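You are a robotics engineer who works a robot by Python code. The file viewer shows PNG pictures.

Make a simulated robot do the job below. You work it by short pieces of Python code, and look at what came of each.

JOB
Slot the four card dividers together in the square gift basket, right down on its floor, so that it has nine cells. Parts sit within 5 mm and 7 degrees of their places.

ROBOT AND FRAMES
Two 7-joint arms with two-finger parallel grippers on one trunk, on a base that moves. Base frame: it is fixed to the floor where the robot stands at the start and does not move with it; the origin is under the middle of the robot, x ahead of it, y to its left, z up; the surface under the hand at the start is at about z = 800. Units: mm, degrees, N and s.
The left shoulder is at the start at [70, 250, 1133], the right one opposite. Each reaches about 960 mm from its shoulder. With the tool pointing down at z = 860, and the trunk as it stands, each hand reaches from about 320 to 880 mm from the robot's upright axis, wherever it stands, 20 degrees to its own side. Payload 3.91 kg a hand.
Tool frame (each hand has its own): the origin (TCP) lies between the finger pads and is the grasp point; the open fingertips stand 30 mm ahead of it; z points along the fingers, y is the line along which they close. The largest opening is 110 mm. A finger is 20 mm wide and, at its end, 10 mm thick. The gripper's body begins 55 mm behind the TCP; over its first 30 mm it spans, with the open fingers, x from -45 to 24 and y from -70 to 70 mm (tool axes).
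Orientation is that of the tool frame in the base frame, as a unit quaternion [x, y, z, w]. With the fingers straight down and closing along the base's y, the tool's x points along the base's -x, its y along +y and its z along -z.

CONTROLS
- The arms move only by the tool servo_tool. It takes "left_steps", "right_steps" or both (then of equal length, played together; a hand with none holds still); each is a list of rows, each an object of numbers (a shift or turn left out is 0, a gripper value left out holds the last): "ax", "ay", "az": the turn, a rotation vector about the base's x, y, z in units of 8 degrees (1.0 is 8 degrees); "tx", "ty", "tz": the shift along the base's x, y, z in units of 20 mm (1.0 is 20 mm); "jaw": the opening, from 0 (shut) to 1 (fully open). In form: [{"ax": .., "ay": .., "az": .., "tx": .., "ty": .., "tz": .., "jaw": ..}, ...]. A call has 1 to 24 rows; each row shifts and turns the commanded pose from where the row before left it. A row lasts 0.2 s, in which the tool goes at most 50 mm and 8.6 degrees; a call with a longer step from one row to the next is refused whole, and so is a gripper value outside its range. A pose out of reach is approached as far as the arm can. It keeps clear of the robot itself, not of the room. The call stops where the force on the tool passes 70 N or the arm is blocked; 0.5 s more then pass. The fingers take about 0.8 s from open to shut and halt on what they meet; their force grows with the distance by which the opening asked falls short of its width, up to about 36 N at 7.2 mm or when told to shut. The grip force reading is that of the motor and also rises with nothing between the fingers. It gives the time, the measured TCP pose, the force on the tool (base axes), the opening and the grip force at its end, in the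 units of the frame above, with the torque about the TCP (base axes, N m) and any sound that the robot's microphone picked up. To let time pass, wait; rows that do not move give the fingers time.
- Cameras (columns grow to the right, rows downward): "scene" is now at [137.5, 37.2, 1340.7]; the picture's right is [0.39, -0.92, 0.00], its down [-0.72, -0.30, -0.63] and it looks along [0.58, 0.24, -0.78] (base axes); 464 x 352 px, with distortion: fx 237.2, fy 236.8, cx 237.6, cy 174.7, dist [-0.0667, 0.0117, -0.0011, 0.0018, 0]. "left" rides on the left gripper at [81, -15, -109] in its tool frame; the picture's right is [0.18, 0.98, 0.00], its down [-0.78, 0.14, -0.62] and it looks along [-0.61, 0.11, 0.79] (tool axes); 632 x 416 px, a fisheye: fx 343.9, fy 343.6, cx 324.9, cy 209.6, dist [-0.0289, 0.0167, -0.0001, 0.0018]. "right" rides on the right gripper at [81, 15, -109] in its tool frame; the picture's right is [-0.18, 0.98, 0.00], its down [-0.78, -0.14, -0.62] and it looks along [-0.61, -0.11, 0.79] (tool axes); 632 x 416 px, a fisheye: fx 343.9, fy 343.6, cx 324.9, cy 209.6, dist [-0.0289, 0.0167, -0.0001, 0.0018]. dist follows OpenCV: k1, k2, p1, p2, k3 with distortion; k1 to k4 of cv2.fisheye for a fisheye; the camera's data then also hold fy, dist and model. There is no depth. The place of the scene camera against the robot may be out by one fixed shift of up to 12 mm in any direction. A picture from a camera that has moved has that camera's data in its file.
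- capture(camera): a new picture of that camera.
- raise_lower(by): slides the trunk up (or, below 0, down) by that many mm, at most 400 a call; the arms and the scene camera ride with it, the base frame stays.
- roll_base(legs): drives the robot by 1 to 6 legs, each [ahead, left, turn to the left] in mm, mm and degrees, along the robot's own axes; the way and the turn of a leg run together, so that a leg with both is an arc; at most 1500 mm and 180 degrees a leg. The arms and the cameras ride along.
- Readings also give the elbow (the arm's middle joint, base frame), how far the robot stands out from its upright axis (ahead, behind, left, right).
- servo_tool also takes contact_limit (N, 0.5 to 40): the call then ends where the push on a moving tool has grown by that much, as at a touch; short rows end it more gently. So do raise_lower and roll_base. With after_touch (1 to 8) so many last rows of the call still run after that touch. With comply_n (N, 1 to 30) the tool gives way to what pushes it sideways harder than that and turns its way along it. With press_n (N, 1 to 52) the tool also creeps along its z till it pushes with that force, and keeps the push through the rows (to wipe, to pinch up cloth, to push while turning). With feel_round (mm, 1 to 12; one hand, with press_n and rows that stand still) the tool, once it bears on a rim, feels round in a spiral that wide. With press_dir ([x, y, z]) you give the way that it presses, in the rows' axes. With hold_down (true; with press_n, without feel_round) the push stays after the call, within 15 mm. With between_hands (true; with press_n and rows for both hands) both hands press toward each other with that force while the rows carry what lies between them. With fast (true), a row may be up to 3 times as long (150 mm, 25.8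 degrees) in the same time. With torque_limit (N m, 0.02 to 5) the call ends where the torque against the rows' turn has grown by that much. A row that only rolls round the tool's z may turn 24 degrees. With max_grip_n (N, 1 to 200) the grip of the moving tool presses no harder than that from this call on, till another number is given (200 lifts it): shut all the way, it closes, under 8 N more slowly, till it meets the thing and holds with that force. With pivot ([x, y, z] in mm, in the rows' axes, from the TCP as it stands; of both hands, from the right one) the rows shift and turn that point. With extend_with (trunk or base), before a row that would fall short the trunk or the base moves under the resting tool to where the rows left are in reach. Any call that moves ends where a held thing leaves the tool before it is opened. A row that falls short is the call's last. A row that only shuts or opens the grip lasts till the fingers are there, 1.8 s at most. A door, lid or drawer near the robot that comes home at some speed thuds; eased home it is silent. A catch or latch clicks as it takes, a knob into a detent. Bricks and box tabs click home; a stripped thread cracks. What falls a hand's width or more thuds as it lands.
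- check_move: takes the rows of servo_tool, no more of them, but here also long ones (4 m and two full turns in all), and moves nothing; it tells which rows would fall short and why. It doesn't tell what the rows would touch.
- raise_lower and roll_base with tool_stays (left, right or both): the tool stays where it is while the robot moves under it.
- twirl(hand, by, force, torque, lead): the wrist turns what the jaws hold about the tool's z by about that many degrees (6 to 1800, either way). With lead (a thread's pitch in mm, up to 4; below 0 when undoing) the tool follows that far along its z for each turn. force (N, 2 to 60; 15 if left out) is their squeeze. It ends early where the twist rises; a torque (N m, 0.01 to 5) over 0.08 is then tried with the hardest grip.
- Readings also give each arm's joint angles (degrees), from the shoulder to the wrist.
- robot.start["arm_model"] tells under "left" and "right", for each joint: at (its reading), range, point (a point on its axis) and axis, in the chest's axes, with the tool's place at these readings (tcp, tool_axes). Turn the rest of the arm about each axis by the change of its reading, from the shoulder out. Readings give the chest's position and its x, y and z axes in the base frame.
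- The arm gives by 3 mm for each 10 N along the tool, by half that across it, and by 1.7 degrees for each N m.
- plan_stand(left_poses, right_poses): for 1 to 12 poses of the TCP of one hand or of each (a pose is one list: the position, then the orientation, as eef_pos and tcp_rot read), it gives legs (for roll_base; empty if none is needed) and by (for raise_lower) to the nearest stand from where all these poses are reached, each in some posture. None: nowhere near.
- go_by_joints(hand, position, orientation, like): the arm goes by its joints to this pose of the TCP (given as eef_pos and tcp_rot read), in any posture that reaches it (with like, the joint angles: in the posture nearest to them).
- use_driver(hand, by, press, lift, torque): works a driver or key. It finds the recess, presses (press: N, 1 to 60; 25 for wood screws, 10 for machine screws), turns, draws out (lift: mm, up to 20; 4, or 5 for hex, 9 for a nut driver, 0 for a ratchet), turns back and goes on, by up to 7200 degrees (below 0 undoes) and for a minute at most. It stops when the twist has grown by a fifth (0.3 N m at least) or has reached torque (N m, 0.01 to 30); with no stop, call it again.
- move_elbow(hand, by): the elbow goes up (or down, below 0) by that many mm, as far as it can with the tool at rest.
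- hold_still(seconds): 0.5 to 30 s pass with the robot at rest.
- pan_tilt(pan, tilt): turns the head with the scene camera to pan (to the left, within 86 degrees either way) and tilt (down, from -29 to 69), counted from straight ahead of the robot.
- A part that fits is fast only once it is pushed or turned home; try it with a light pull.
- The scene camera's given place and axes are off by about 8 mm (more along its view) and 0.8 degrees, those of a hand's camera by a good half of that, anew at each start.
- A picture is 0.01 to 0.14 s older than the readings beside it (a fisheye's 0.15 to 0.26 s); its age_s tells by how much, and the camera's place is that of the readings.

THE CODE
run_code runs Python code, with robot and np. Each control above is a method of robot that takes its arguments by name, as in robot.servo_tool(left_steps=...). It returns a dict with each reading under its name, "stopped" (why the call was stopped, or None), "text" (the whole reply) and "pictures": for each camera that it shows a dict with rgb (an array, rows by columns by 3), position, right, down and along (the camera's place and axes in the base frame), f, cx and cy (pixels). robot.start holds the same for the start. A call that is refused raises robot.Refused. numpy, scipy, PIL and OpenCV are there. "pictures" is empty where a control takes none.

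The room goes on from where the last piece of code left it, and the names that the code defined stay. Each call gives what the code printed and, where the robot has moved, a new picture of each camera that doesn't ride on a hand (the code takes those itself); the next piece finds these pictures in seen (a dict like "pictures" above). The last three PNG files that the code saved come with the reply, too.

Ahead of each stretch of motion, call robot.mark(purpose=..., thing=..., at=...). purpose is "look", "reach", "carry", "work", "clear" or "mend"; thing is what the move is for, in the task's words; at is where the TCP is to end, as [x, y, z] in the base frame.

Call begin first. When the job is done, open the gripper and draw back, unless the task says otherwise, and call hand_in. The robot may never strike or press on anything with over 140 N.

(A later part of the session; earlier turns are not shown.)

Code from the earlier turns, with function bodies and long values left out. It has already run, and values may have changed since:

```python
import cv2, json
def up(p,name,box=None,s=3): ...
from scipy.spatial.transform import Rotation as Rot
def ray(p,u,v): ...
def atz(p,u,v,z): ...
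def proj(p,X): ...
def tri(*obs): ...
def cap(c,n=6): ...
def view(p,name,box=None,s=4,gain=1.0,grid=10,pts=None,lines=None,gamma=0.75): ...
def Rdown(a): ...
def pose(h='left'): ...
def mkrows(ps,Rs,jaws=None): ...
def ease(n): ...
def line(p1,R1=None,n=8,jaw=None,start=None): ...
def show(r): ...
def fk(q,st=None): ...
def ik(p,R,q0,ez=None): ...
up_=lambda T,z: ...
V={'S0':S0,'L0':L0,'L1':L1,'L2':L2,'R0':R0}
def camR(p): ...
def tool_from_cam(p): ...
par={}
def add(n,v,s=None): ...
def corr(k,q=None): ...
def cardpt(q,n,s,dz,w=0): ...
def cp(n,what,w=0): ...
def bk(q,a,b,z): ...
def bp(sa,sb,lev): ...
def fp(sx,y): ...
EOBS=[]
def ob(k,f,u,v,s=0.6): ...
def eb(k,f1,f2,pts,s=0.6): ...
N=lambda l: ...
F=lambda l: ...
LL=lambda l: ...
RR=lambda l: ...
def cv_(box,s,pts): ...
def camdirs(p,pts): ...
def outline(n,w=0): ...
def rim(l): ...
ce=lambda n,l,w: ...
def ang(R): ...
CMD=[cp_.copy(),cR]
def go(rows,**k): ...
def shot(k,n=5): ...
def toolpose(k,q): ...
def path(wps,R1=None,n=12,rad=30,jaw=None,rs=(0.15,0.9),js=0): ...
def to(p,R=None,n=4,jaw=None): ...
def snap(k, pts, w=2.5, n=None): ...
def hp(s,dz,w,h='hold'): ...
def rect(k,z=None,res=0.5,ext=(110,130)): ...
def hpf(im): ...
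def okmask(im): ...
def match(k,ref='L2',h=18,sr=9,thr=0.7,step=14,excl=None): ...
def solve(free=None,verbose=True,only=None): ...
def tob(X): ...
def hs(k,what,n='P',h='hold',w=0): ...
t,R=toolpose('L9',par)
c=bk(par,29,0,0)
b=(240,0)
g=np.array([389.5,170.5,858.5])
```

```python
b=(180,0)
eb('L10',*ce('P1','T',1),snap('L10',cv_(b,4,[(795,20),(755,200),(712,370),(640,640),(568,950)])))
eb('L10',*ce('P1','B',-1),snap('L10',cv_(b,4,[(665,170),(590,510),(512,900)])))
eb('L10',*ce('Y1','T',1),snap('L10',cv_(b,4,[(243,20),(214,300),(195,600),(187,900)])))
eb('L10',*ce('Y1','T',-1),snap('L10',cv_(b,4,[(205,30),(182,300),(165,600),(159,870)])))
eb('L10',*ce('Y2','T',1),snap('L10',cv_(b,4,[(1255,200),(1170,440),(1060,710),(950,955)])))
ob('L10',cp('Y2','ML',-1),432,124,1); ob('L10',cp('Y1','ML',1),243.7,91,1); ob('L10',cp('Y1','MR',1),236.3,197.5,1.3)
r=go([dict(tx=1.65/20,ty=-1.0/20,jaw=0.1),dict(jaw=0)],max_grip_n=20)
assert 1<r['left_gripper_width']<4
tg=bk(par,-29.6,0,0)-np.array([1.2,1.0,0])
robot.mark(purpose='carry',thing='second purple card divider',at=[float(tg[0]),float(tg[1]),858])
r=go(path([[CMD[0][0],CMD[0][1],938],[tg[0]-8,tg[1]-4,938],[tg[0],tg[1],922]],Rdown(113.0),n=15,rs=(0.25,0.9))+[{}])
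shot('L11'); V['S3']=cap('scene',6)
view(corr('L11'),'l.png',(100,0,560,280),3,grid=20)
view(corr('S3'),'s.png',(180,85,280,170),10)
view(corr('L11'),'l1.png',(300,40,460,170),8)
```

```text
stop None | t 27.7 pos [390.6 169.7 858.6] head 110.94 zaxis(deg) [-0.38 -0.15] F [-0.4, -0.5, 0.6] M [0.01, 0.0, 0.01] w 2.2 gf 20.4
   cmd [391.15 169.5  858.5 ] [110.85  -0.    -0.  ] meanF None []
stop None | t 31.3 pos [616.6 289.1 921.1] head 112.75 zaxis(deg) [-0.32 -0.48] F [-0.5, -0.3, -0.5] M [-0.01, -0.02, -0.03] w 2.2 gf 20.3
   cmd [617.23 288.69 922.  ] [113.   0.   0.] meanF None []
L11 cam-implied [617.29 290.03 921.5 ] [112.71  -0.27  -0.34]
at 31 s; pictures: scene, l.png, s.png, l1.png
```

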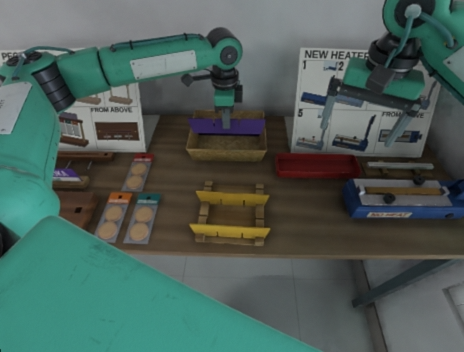

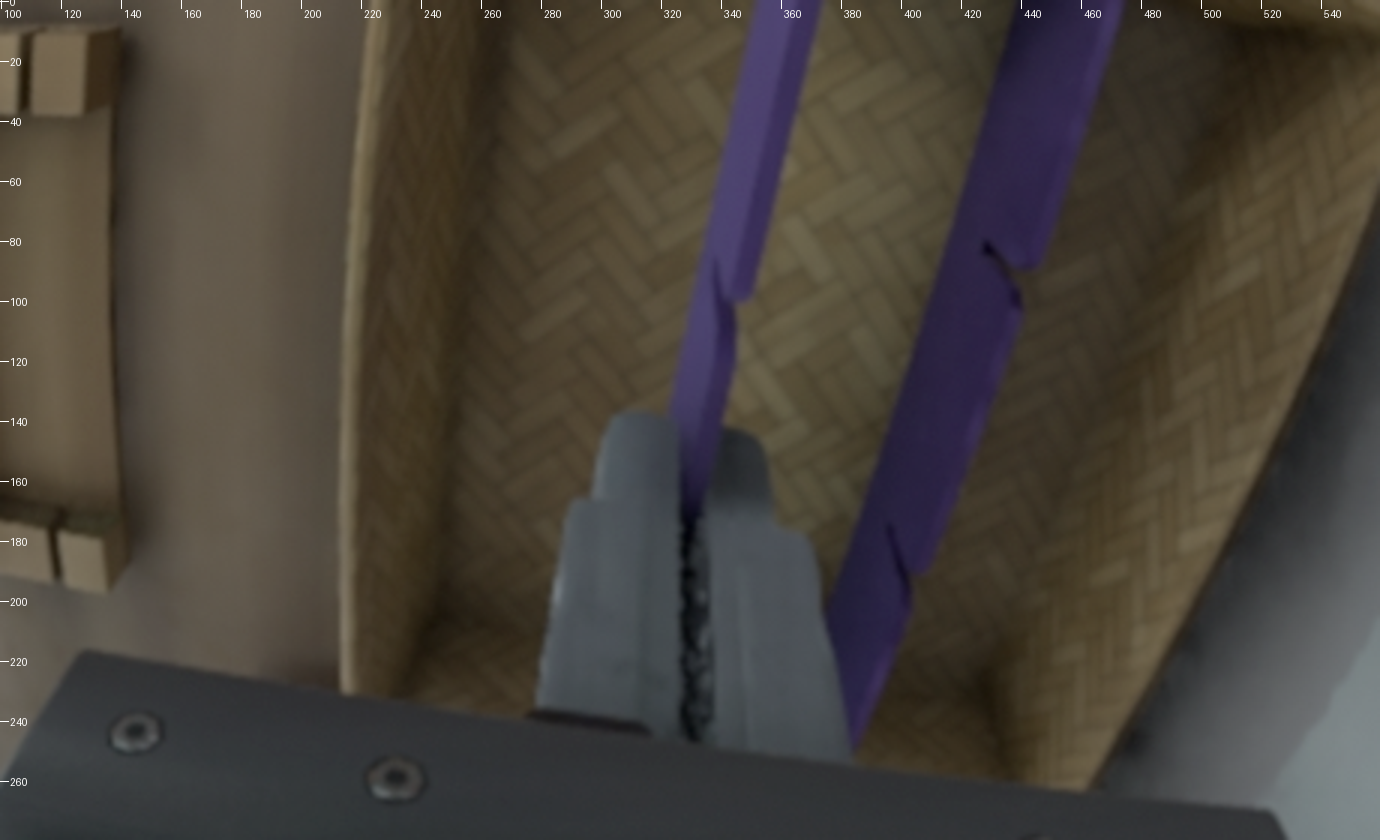

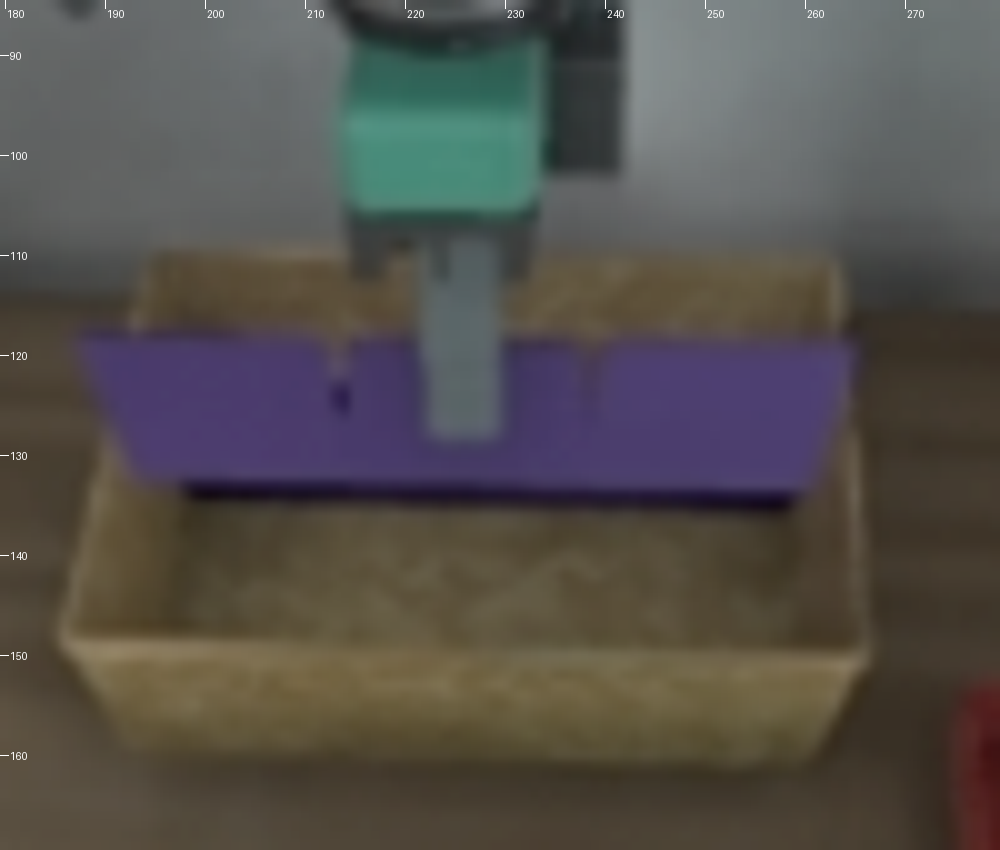

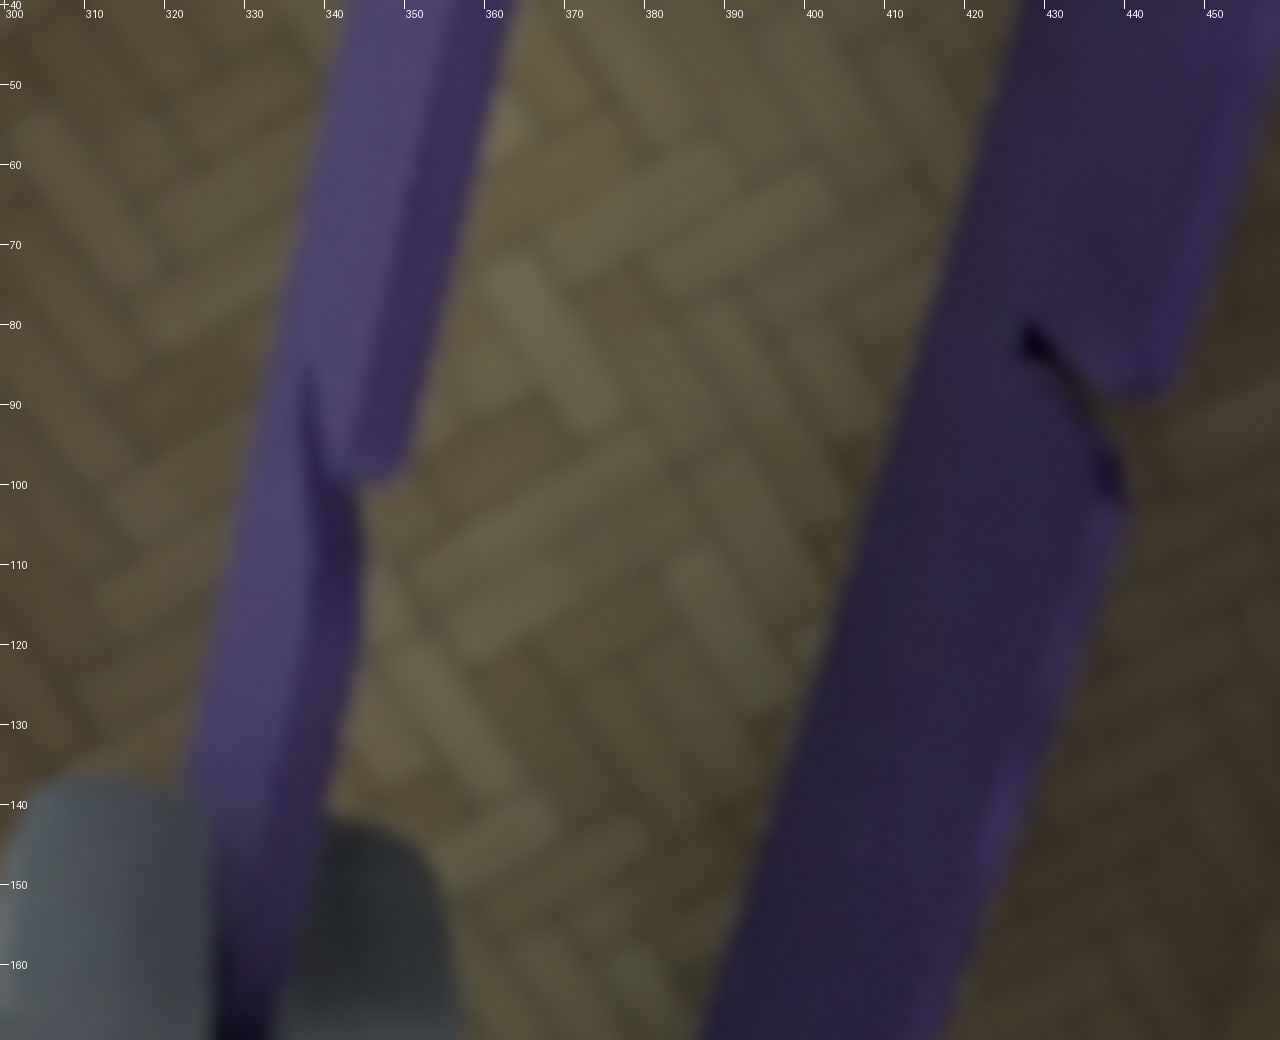

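```python
import time
def autoedge(k,f1,f2,ts,w=2.5,s=0.5):
    c=corr(k);A_,B_=f1(par,c),f2(par,c); uv=proj(c,[A_+(B_-A_)*t for t in ts])
    uv=uv[(uv[:,1]>6)&(uv[:,0]>8)&(uv[:,0]<624)&(uv[:,1]<195+0.135*uv[:,0]-3)]
    if len(uv)<2: print('none');return
    q=snap(k,uv,w); print(k,np.round(np.linalg.norm(q-uv,axis=1)*np.sign((q-uv).sum(1)),1)); eb(k,f1,f2,q,s)
b=(100,0)
match('L11','L6');match('L11','L2'); solve(['dL11'],only=['L11'])
eb('L11',*ce('PF','T',1),snap('L11',cv_(b,3,[(1118,20),(1085,130),(1048,245),(1008,360),(970,465),(940,545),(895,655),(868,720)])),.4)
eb('L11',*ce('PF','B',-1),snap('L11',cv_(b,3,[(1008,30),(978,130),(945,245),(912,360),(878,465),(845,560)])),.4)
ob('L11',cp('PF','SL'),441.7,95.3,.8); ob('L11',cp('PF','SR'),404.5,196,1); ob('L11',cp('PF','ML',-1),427,81,1)
for k in ('L11','L7','L8'):
    autoedge(k,*N('o'),np.linspace(0.15,0.85,6),3); autoedge(k,*F('o'),np.linspace(0.15,0.85,6),3) if k!='L11' else None
t0=time.time(); solve(); print(time.time()-t0)
t,R=toolpose('L11',par); print('tool',tob(t),ang(R),'PF',tob(cardpt(par,'PF',0,0)),par['PF'])
for k in ('L8','L9'): t,R=toolpose(k,par); print(k,tob(t),ang(R))
```

```text
L11 L6 21 [-0.53 -0.45] [0.14 0.06]
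L11 L2 11 [-0.47 -0.35] [0.12 0.08]
cost 2.5 70
dL11 [ 0.33  0.43 -0.4   0.02 -0.02  0.02] +- [0.18 0.18 0.3  0.07 0.08 0.06]
 match rms {('L11', 'L6'): 0.11, ('L11', 'L2'): 0.1}
L11 [0.3 0.3 0.5 0.5]
L7 [0.  2.9 2.9]
L7 [0.2 0.3 0.2 0.1]
L8 [-0.1  2.7  2.9]
L8 [0.4 0.6 0.4 0.2]
cost 153.4 1560
mL [-2.49  0.18 -3.97  0.21  0.58 -0.42] +- [0.77 0.22 0.97 0.06 0.07 0.08]
mR [ 6.03 -1.75 -3.21  0.03 -0.3  -0.15] +- [1.29 1.18 1.83 0.16 0.17 0.12]
mS [-5.45  3.08 -7.12 -0.1  -0.48  1.2 ] +- [1.93 2.56 2.77 0.24 0.23 0.15]
dL0 [ 0.11 -0.15  0.26 -0.03 -0.02  0.  ] +- [0.44 0.47 0.47 0.07 0.07 0.07]
dL1 [ 0.89 -0.05 -1.05 -0.06  0.01  0.05] +- [0.36 0.33 0.43 0.07 0.06 0.05]
dL2 [-0.17 -0.2  -0.36  0.05 -0.06 -0.08] +- [0.27 0.29 0.31 0.06 0.06 0.04]
Y1 [347.52 153.92 110.77   0.83] +- [0.48 0.76 0.15 0.52]
P1 [389.47 170.05 110.73   0.07] +- [0.42 0.73 0.12 0.24]
Y2 [431.38 186.4  110.78  -0.06] +- [0.41 0.75 0.13 0.52]
P2 [473.62 201.9  110.8    0.21] +- [0.41 0.69 0.12 0.2 ]
zt [853.29] +- [1.08]
H [52.04] +- [0.47]
dP [110.35 100.87  35.86] +- [0.33 0.37 0.19]
dY [90.65 80.34 29.36] +- [0.34 0.59 0.2 ]
t [3.12] +- [0.08]
B [645.22 301.03  22.89] +- [0.41 0.74 0.1 ]
Bd [ 96.68 116.84 853.79  85.57 105.62 799.21   5.1 ] +- [0.25 0.31 1.03 0.91 0.78 2.06 0.38]
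ftip [11.1  30.01] +- [0.88 0.48]
dL3 [-0.65  0.77  1.62  0.11 -0.04 -0.02] +- [0.26 0.3  0.32 0.07 0.06 0.04]
dL4 [ 0.42 -0.63  1.55 -0.01  0.01  0.03] +- [0.26 0.34 0.39 0.08 0.08 0.07]
dL5 [-0. -0. -0. -0. -0. -0.] +- [0.5  0.5  0.5  0.08 0.08 0.08]
dL6 [-0.49  0.04 -0.23  0.01  0.07 -0.05] +- [0.3  0.27 0.27 0.06 0.08 0.04]
hold [ 0.51  6.38 -0.19] +- [1.04 1.23 0.27]
zf [800.8] +- [1.01]
dL7 [-0.05 -0.03 -0.01 -0.01  0.02 -0.06] +- [0.27 0.26 0.25 0.06 0.07 0.04]
dL8 [ 0.27 -0.4  -0.46 -0.03 -0.05  0.  ] +- [0.3  0.28 0.28 0.09 0.12 0.06]
dL9 [ 0.6   0.92 -0.44  0.02 -0.03  0.06] +- [0.27 0.28 0.28 0.07 0.07 0.05]
PF [671.54 311.63 112.56  -0.1  852.94] +- [0.5  0.82 0.11 0.17 1.09]
dL10 [-0.65 -0.47  0.04 -0.    0.02 -0.  ] +- [0.38 0.4  0.39 0.08 0.08 0.07]
dL11 [-0.09  0.19 -0.1   0.   -0.    0.01] +- [0.26 0.26 0.31 0.07 0.07 0.06]
 pt L0 (172.5, 78.2) [-0.33 -1.58]
 edge L2 [477.5   8.5] [-0.34 -0.74  1.6  -0.2 ]
 edge L1 [425.1 119.5] [-1.26  0.05]
 edge L3 [560.5   4.5] [ 0.56  1.29 -0.28  1.22]
 edge L7 [60.42 49.54] [ 0.72 -2.1  -2.12]
 edge L8 [51.59 52.69] [ 0.81 -1.87 -2.07]
 match rms {('L1', 'L2'): 0.24, ('L3', 'L2'): 0.08, ('L6', 'L2'): 0.13, ('R0', 'L2'): 0.08, ('L7', 'L6'): 0.19, ('L7', 'L2'): 0.14, ('L8', 'L7'): 0.1, ('L9', 'L7'): 0.12, ('L11', 'L6'): 0.11, ('L11', 'L2'): 0.09}
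11.111314296722412
tool [-30.98   0.59 920.93] [112.83  -0.19  -0.27] PF [ 28.37  -0.47 852.94] [671.54 311.63 112.56  -0.1  852.94]
L8 [ 28.72  -0.72 858.81] [112.76  -0.13  -0.46]
L9 [ 28.87  -0.89 857.53] [113.06  -0.1    0.01]
at 31 s; pictures: none, as the robot has not moved
```

```python
EOBS[:]=[e for e in EOBS if not (e[0] in('L7','L8') and e[3][0][0]<100)]
def db(a,b,z=0): return bk(par,a,b,z)-bk(par,0,0,0)
def tilt(dx,dy,dh=0): return Rot.from_rotvec(np.radians([dy,-dx,dh]))
p=CMD[0]+db(0.7,-1.4); Rn=tilt(0.12,0.15,-0.1)*CMD[1]; print(ang(Rn))
r=go(path([[p[0],p[1],900],[p[0],p[1],864]],Rn,n=6,rad=10)+[{}])
shot('L12',4); match('L12','L7'); match('L12','L6'); solve(['dL12'],only=['L12'])
autoedge('L12',*ce('PF','T',1),[0.2,0.25,0.4,0.45,0.5,0.55,0.6]); autoedge('L12',*ce('PF','B',-1),[0.2,0.25,0.4,0.45,0.5,0.55,0.6])
t,R=toolpose('L12',par); print(tob(t),ang(R))
view(corr('L12'),'l.png',None,2,grid=20,lines=[rim('o'),outline('PF',1)])
```

```text
[112.9    0.12   0.15]
stop None | t 33.0 pos [618.2 288.2 863.7] head 112.75 zaxis(deg) [ 0.1  -0.06] F [-1.0, 0.1, 0.0] M [0.03, 0.0, 0.01] w 2.2 gf 19.8
   cmd [618.42 287.67 864.  ] [112.9    0.12   0.15] meanF None []
L12 cam-implied [618.34 287.75 865.51] [112.75   0.15  -0.08]
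L12 L7 20 [ 0.08 -0.38] [0.23 0.15]
L12 L6 20 [ 0.06 -0.41] [0.21 0.15]
cost 4.6 86
dL12 [-0.04  0.07 -0.9  -0.03 -0.01  0.01] +- [0.1  0.1  0.19 0.07 0.08 0.05]
 match rms {('L12', 'L7'): 0.14, ('L12', 'L6'): 0.15}
L12 [0.1 0.3 0.2 0.3 0.1 0.  0.1]
L12 [ 0.1  0.1 -0.5 -0.8 -0.2 -0.3 -0.3]
[-30.35  -1.33 863.  ] [112.81   0.13  -0.03]
at 33 s; pictures: scene, l.png
```

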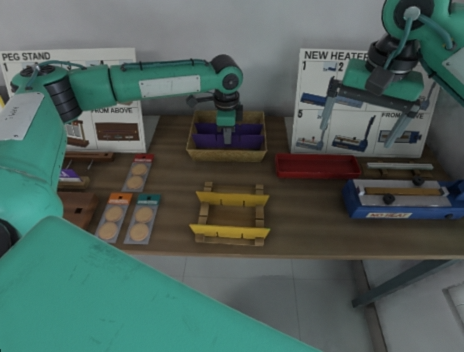

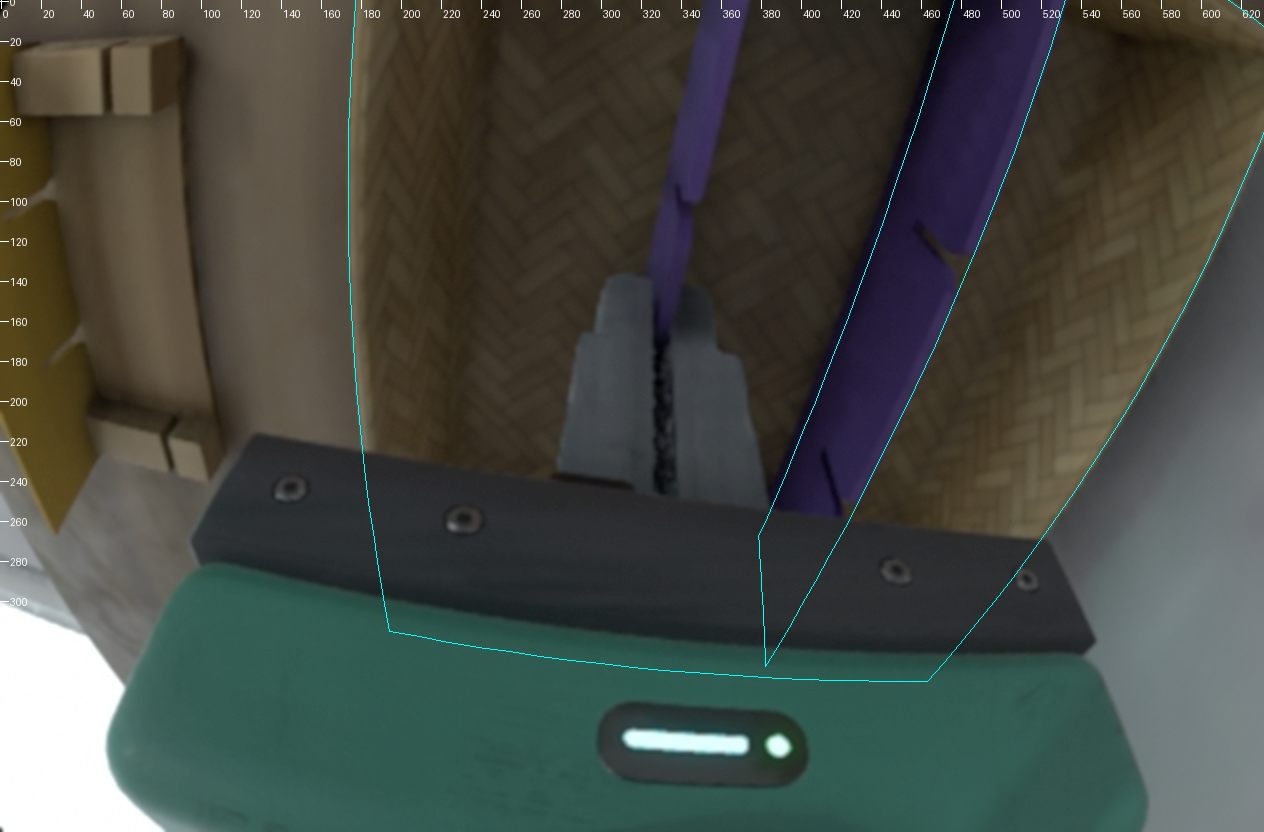

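```python
p=CMD[0]+db(0.1,0.5); 
r=go(path([[p[0],p[1],862],[p[0],p[1],858.7]],n=5,rad=1)+[{},{},{}],contact_limit=7)
```

```text
stop None | t 34.8 pos [617.8 288.1 859.5] head 112.75 zaxis(deg) [ 0.19 -0.13] F [-0.9, -0.3, 1.8] M [0.05, 0.01, 0.01] w 2.2 gf 20.1
   cmd [618.32 288.17 858.7 ] [112.9    0.12   0.15] meanF [-0.19, 0.11, 2.62] []
at 35 s; pictures: scene
```

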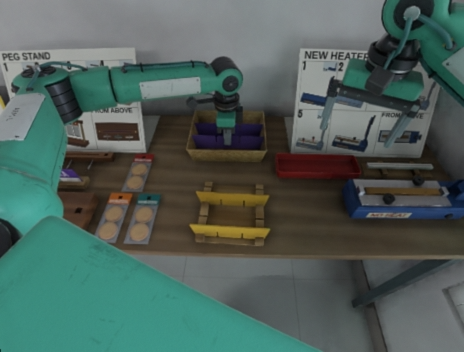

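```python
robot.mark(purpose='clear',thing='second purple card divider',at=[618,288,915])
r=go([dict(jaw=6.0/110),{},{},dict(jaw=13/110),{}])
p=shot('L13',4); match('L13','L7'); solve(['dL13'],only=['L13'])
t,R=toolpose('L13',par); print(tob(t),ang(R))
c=bk(par,-30.3,-0.4,0); add('PN',[c[0],c[1],112.7,0,853],[5,5,3,0.5,1])
autoedge('L13',*ce('PN','T',1),[0.2,0.24,0.28,0.4,0.45,0.5,0.55,0.6],3.5); autoedge('L13',*ce('PN','B',-1),[0.18,0.25,0.32,0.4,0.45,0.5],3.5)
autoedge('L13',*ce('PF','T',1),[0.2,0.25,0.4,0.45,0.5,0.55,0.6]); autoedge('L13',*ce('PF','B',-1),[0.2,0.25,0.4,0.45,0.5,0.55,0.6])
view(corr('L13'),'l.png',(260,0,560,270),4,grid=10,pts=proj(corr('L13'),[cp(n,x)(par) for n in ('PN','PF') for x in ('SL','SR')]))
```

```text
stop None | t 36.2 pos [617.  288.2 858.5] head 112.75 zaxis(deg) [ 0.13 -0.22] F [-1.0, -0.2, 0.0] M [-0.01, 0.0, 0.01] w 12.8 gf 0.1
   cmd [618.32 288.17 858.7 ] [112.9    0.12   0.15] meanF [-0.08, -0.02, 0.53] []
L13 cam-implied [619.49 288.11 860.07] [112.75   0.02  -0.21]
L13 L7 13 [ 0.6  -0.47] [0.26 0.11]
cost 3.1 32
dL13 [-0.5  -0.01 -1.   -0.01  0.01  0.01] +- [0.13 0.13 0.34 0.08 0.08 0.07]
 match rms {('L13', 'L7'): 0.13}
[-30.74  -0.94 857.59] [112.81   0.08  -0.1 ]
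L13 [-0.3 -0.2 -0.3 -0.2  0.8 -0.7 -0.1 -0.2]
L13 [-0.2  0.2 -0.1 -0.3 -0.2 -0.1]
L13 [0.7 0.7 0.6 0.6 0.2 0.3 0.3]
L13 [ 0.2  0.1 -0.3 -0.2 -0.2  0.1 -0.3]
at 36 s; pictures: scene, l.png
```

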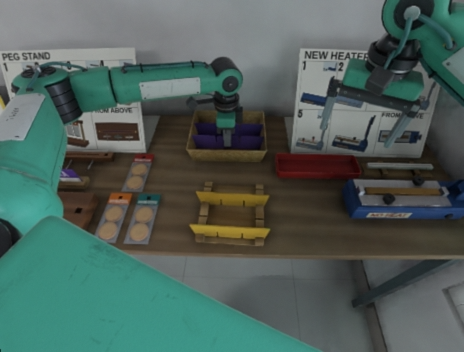

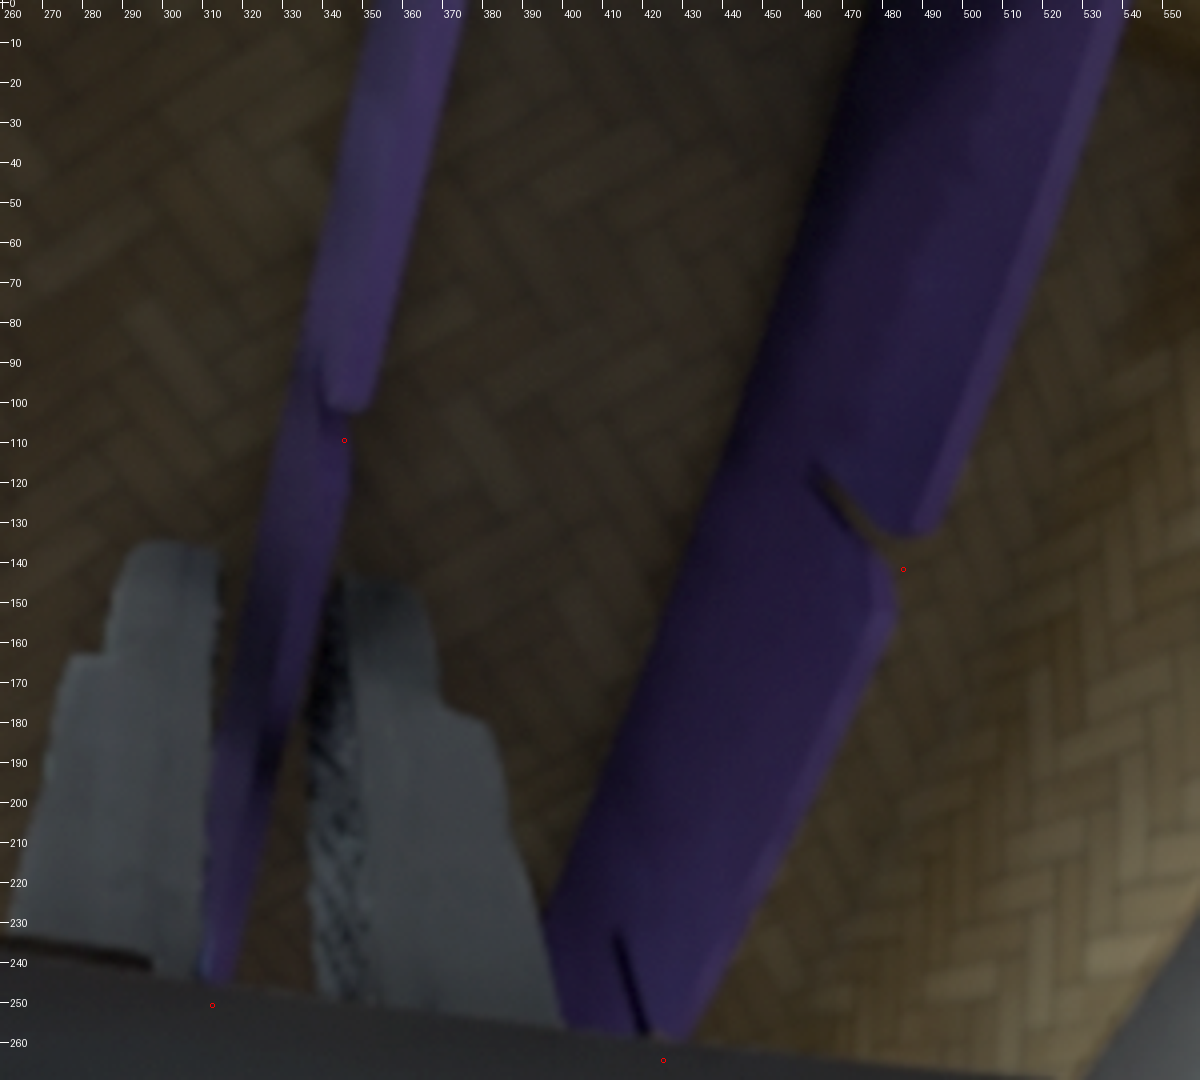

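```python
ob('L13',cp('PF','SL'),485.3,141.3,.8); ob('L13',cp('PN','SL'),345.5,110.3,1); ob('L9',cp('PF','SL'),344.7,109.7,1)
robot.mark(purpose='reach',thing='first yellow card divider',at=[432,186,858])
g=np.array([432.7,186.5,858.5])
r=go(path([[CMD[0][0],CMD[0][1],922],[g[0],g[1],922],g],Rdown(110.8),n=14,rad=30,jaw=0.2,rs=(0.2,0.8))+[{}])
shot('L14',4); V['S4']=cap('scene',6)
view(corr('L14'),'l.png',None,2,grid=20,lines=[outline(n,1) for n in ('Y1','Y2')]+[rim('o'),outline('PN'),outline('PF')])
view(corr('L14'),'l1.png',(100,0,420,260),4,grid=10,pts=proj(corr('L14'),[cp(n,x,w)(par) for n,w in (('Y1',1),('Y2',-1)) for x in ('ML','MR','UL','UR')]))
view(corr('S4'),'s.png',(180,160,280,250),10)
```

```text
stop None | t 39.4 pos [433.9 187.4 858.3] head 111.1 zaxis(deg) [-0.03  0.16] F [0.0, -0.2, -0.2] M [0.01, -0.02, 0.01] w 21.9 gf 0.1
   cmd [432.7 186.5 858.5] [110.8  -0.   -0. ] meanF None []
L14 cam-implied [433.7  186.12 859.09] [111.1   -0.03   0.15]
at 39 s; pictures: scene, l.png, l1.png, s.png
```

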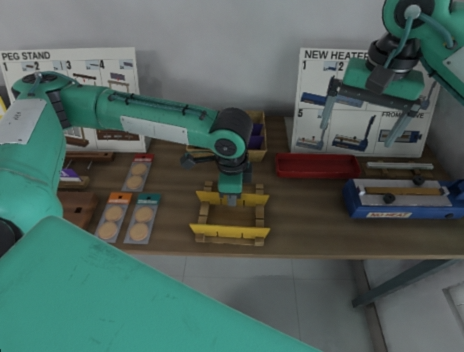

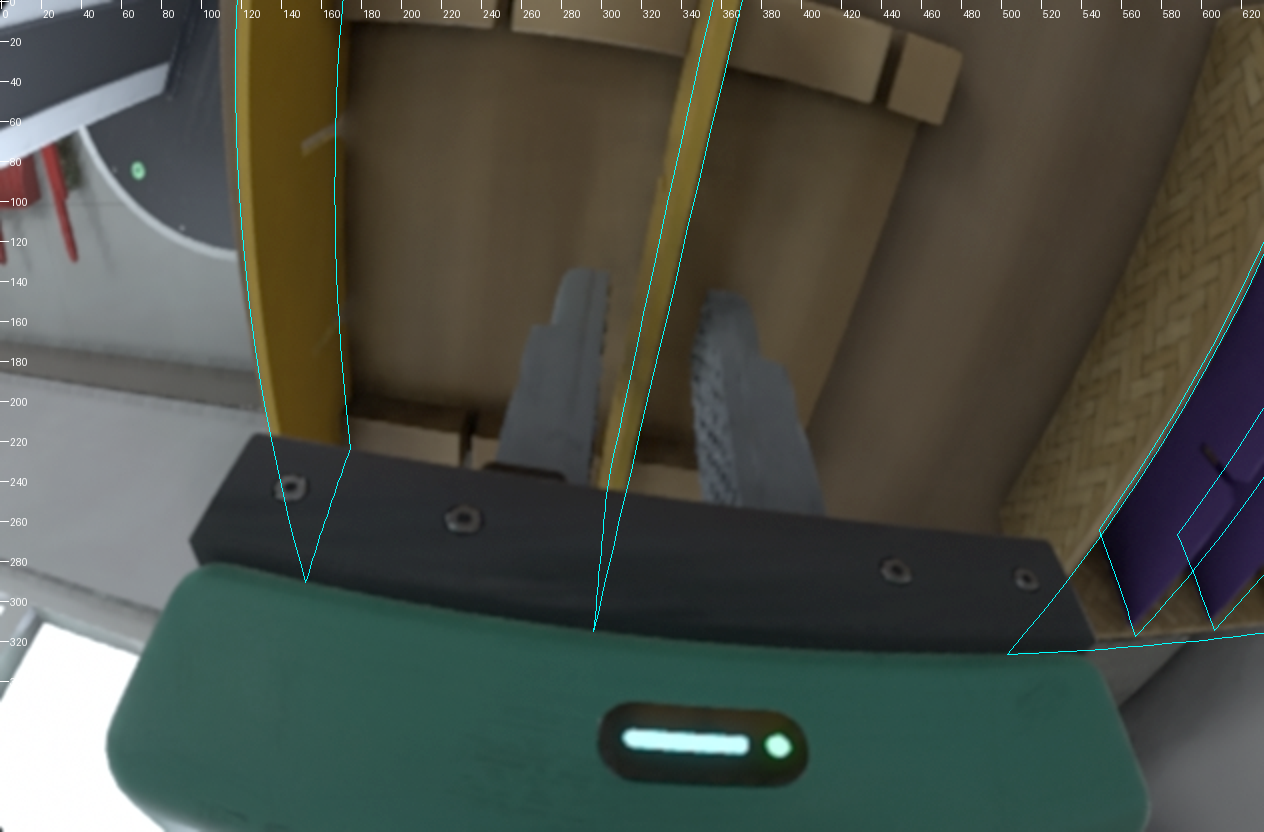

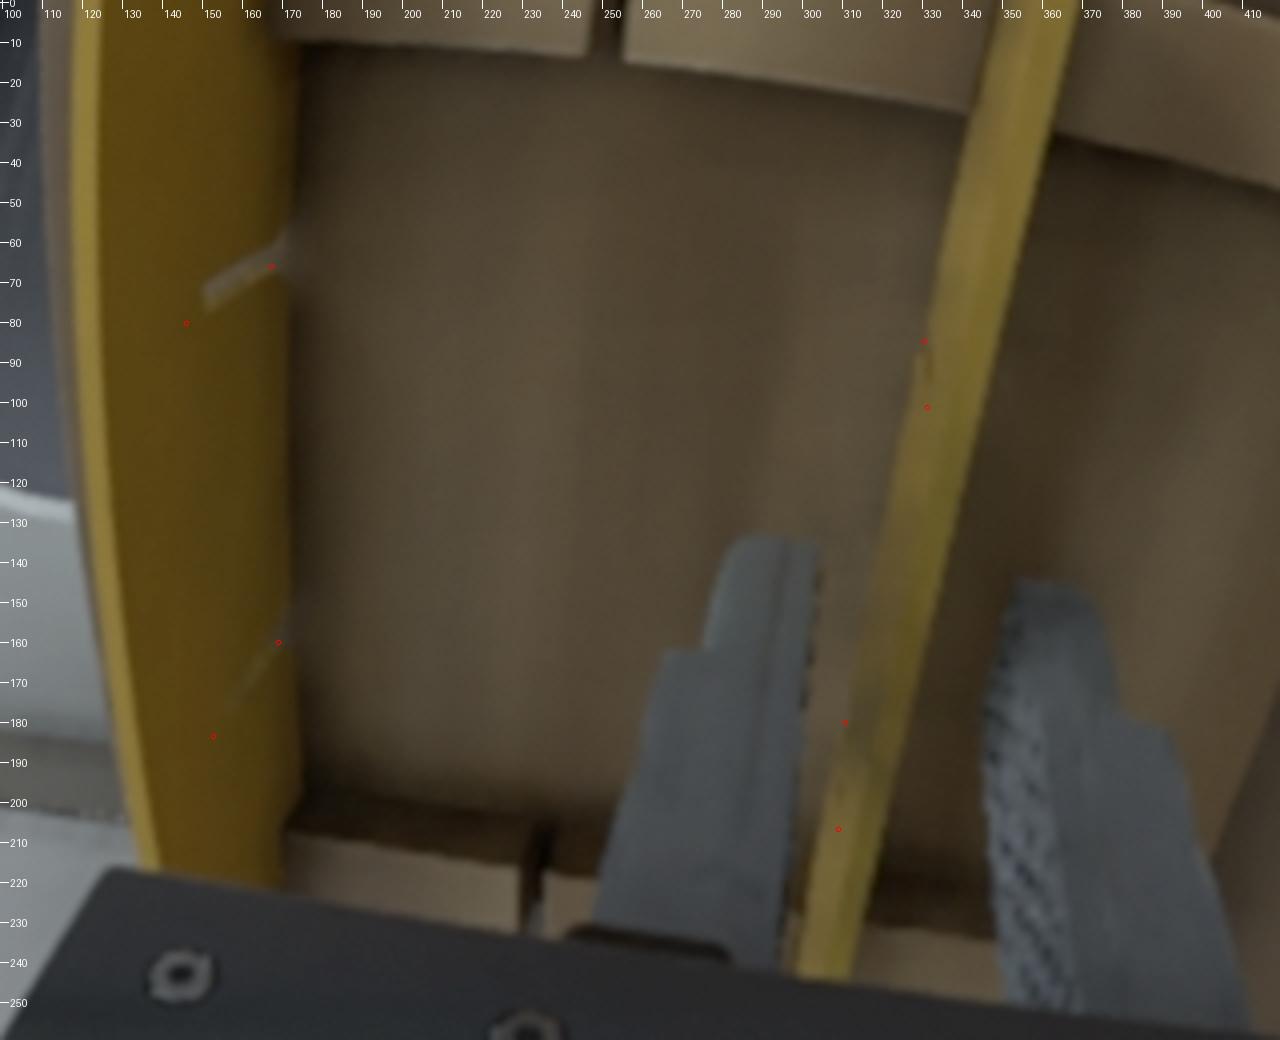

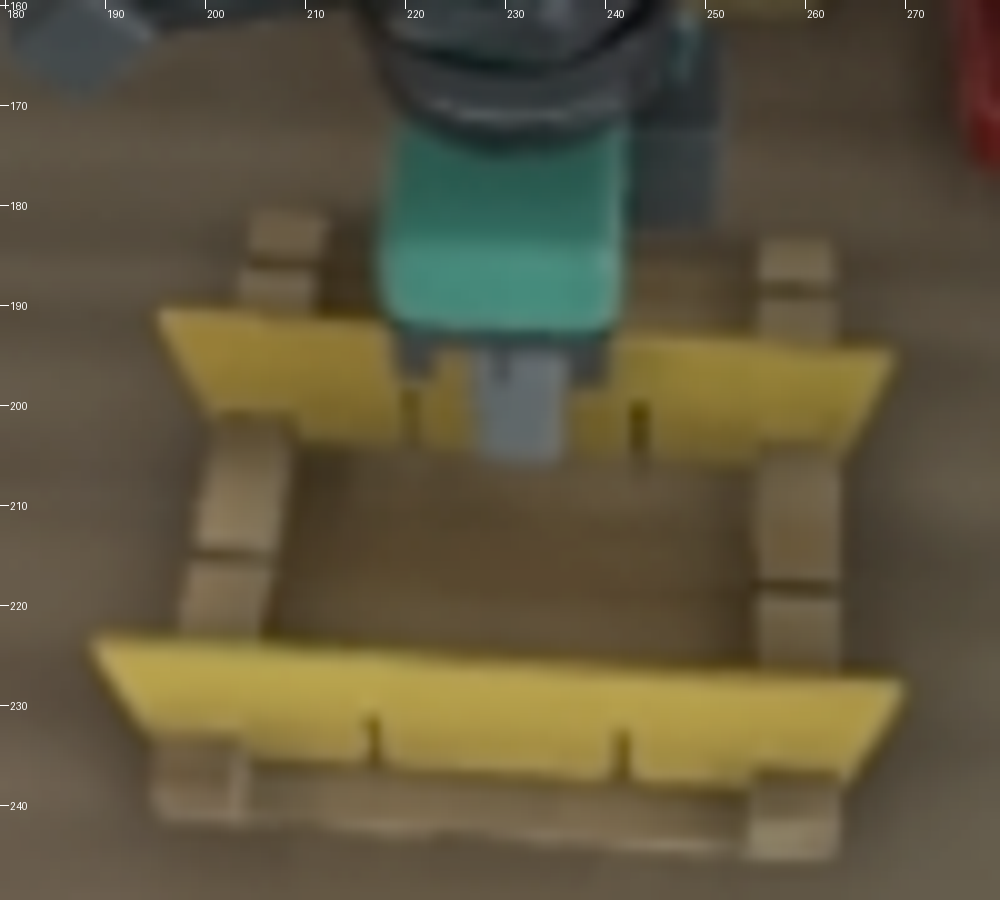

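```python
p2=cap('left',4)
g1=cv2.cvtColor(V['L14']['rgb'],cv2.COLOR_RGB2GRAY).astype(np.float32); g2=cv2.cvtColor(p2['rgb'],cv2.COLOR_RGB2GRAY).astype(np.float32)
for (x,y) in [(140,40),(420,0),(540,260)]: print(cv2.phaseCorrelate(g1[y:y+64,x:x+64],g2[y:y+64,x:x+64],cv2.createHanningWindow((64,64),cv2.CV_32F)))
print(p2['position'],V['L14']['position'])
V['L14']['rgb']=p2['rgb']
view(corr('L14'),'l1.png',(480,130,632,340),6,grid=10,pts=proj(corr('L14'),[cp(n,x,w)(par) for n,w in (('PN',0),('PF',0)) for x in ('TR','SR','MR','BR')]),lines=[rim('o')])
view(corr('L10'),'l2.png',(480,130,632,340),6,grid=10,pts=proj(corr('L10'),[cp(n,x,w)(par) for n,w in (('PF',0),) for x in ('TR','SR','MR','BR')]),lines=[rim('o')])
view(corr('L12'),'l3.png',(0,60,150,280),6,grid=10,pts=proj(corr('L12'),[cp(n,x,w)(par) for n,w in (('Y2',1),) for x in ('TR','UR','MR','BR','UL','ML')]))
```

```text
((-0.05694346721198684, -0.11213585170936824), 1.0627978816628456)
((0.0005668259292583855, 0.07377182908612312), 0.956339749507606)
((0.04520341287818752, -0.08452793194540931), 1.1627616328187287)
[390.6 256.  968.3] [390.6 256.  968.3]
at 39 s; pictures: l1.png, l2.png, l3.png
```

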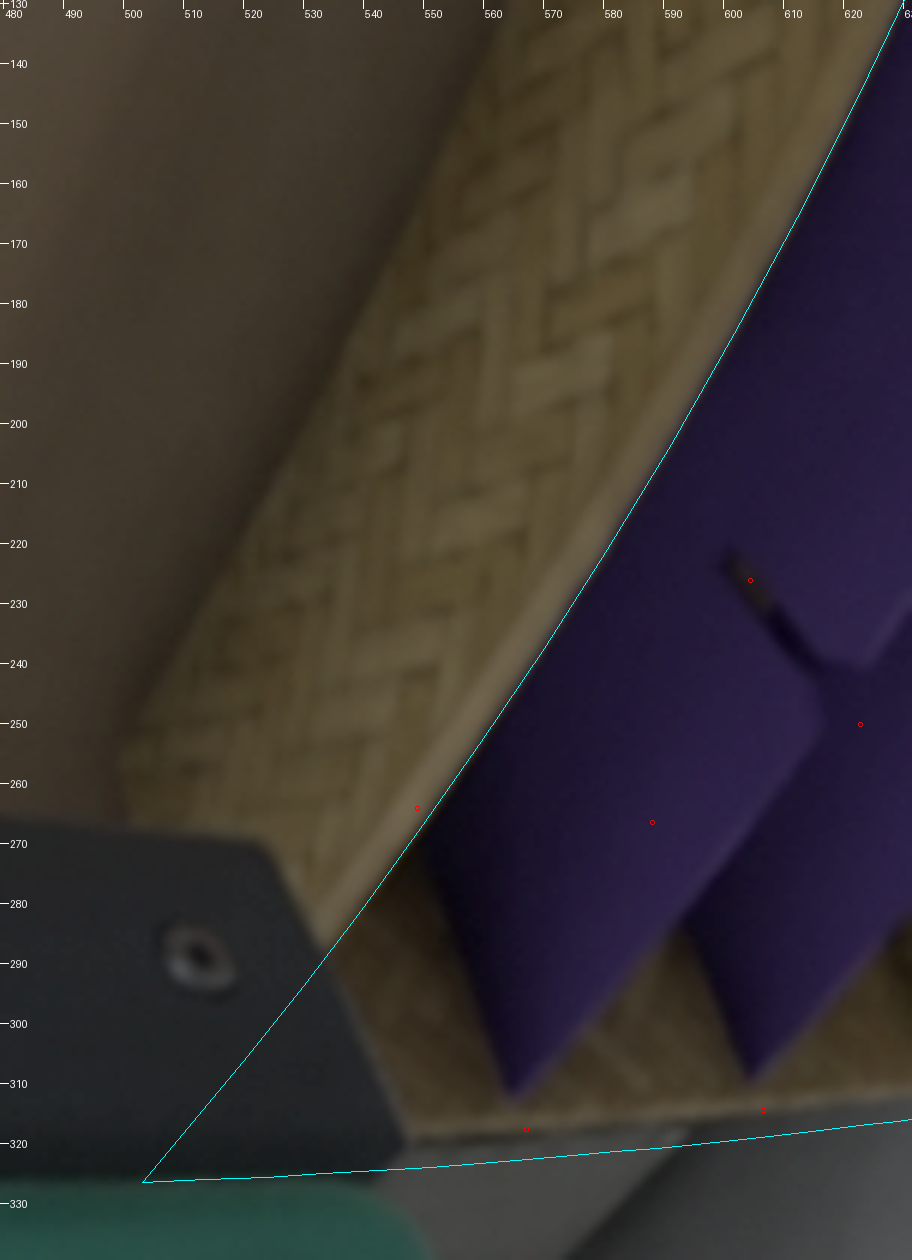

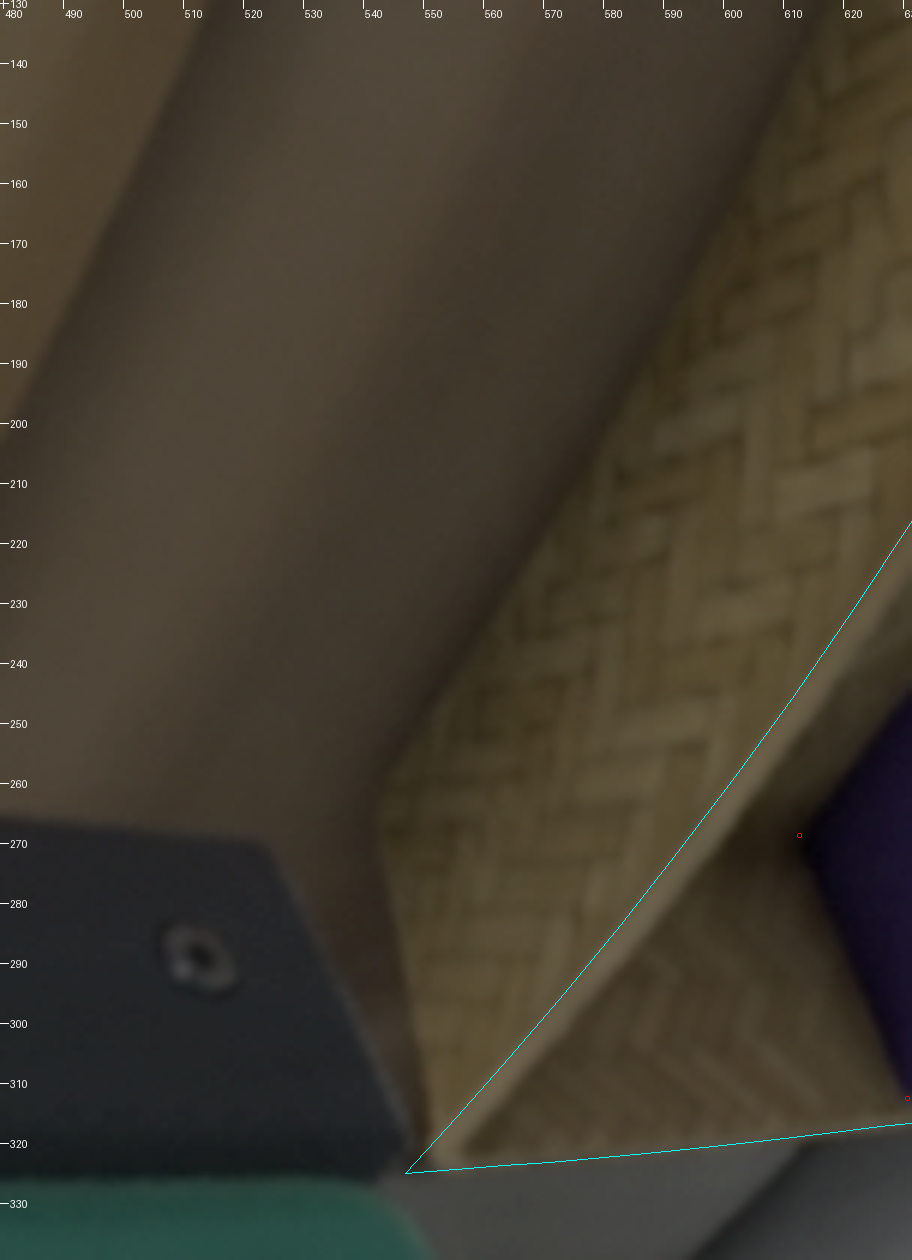

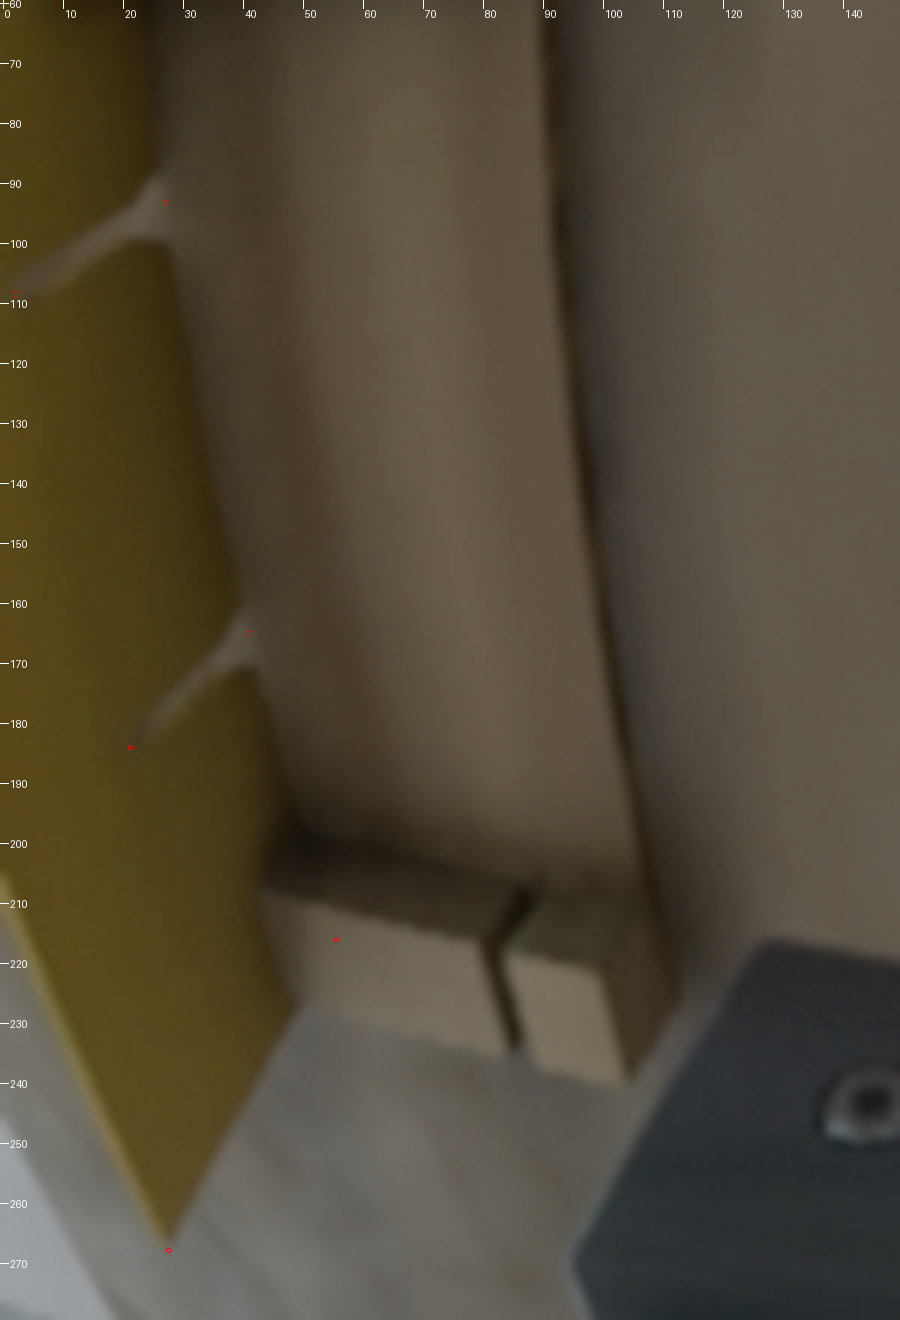

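```python
r=go([dict(tx=-1.3/20,ty=-0.3/20,jaw=0.1),dict(jaw=0)],max_grip_n=20)
shot('L15',5); V['S5']=cap('scene',6); print(V['L15']['age_s'],V['L14']['age_s'],V['L10']['age_s'])
view(corr('L15'),'l1.png',(100,0,420,260),4,grid=10,pts=proj(corr('L15'),[cp(n,x,w)(par) for n,w in (('Y1',1),('Y2',-1)) for x in ('ML','MR','UL','UR')]))
view(corr('L15'),'l2.png',(480,130,632,340),6,grid=10,pts=proj(corr('L15'),[cp(n,x,w)(par) for n,w in (('PN',0),('PF',0)) for x in ('TR','SR','MR','BR')]),lines=[rim('o')])
view(corr('S5'),'s.png',(180,160,280,250),10)
```

```text
stop None | t 41.2 pos [432.6 185.8 858.5] head 110.78 zaxis(deg) [-0.22 -0.12] F [0.2, 0.2, -0.1] M [-0.05, 0.0, 0.0] w 2.4 gf 21.8
   cmd [431.4 186.2 858.5] [110.8  -0.   -0. ] meanF None []
L15 cam-implied [433.24 186.67 860.06] [110.69  -0.32  -0.08]
0.183 0.199 0.195
at 41 s; pictures: scene, l1.png, l2.png, s.png
```

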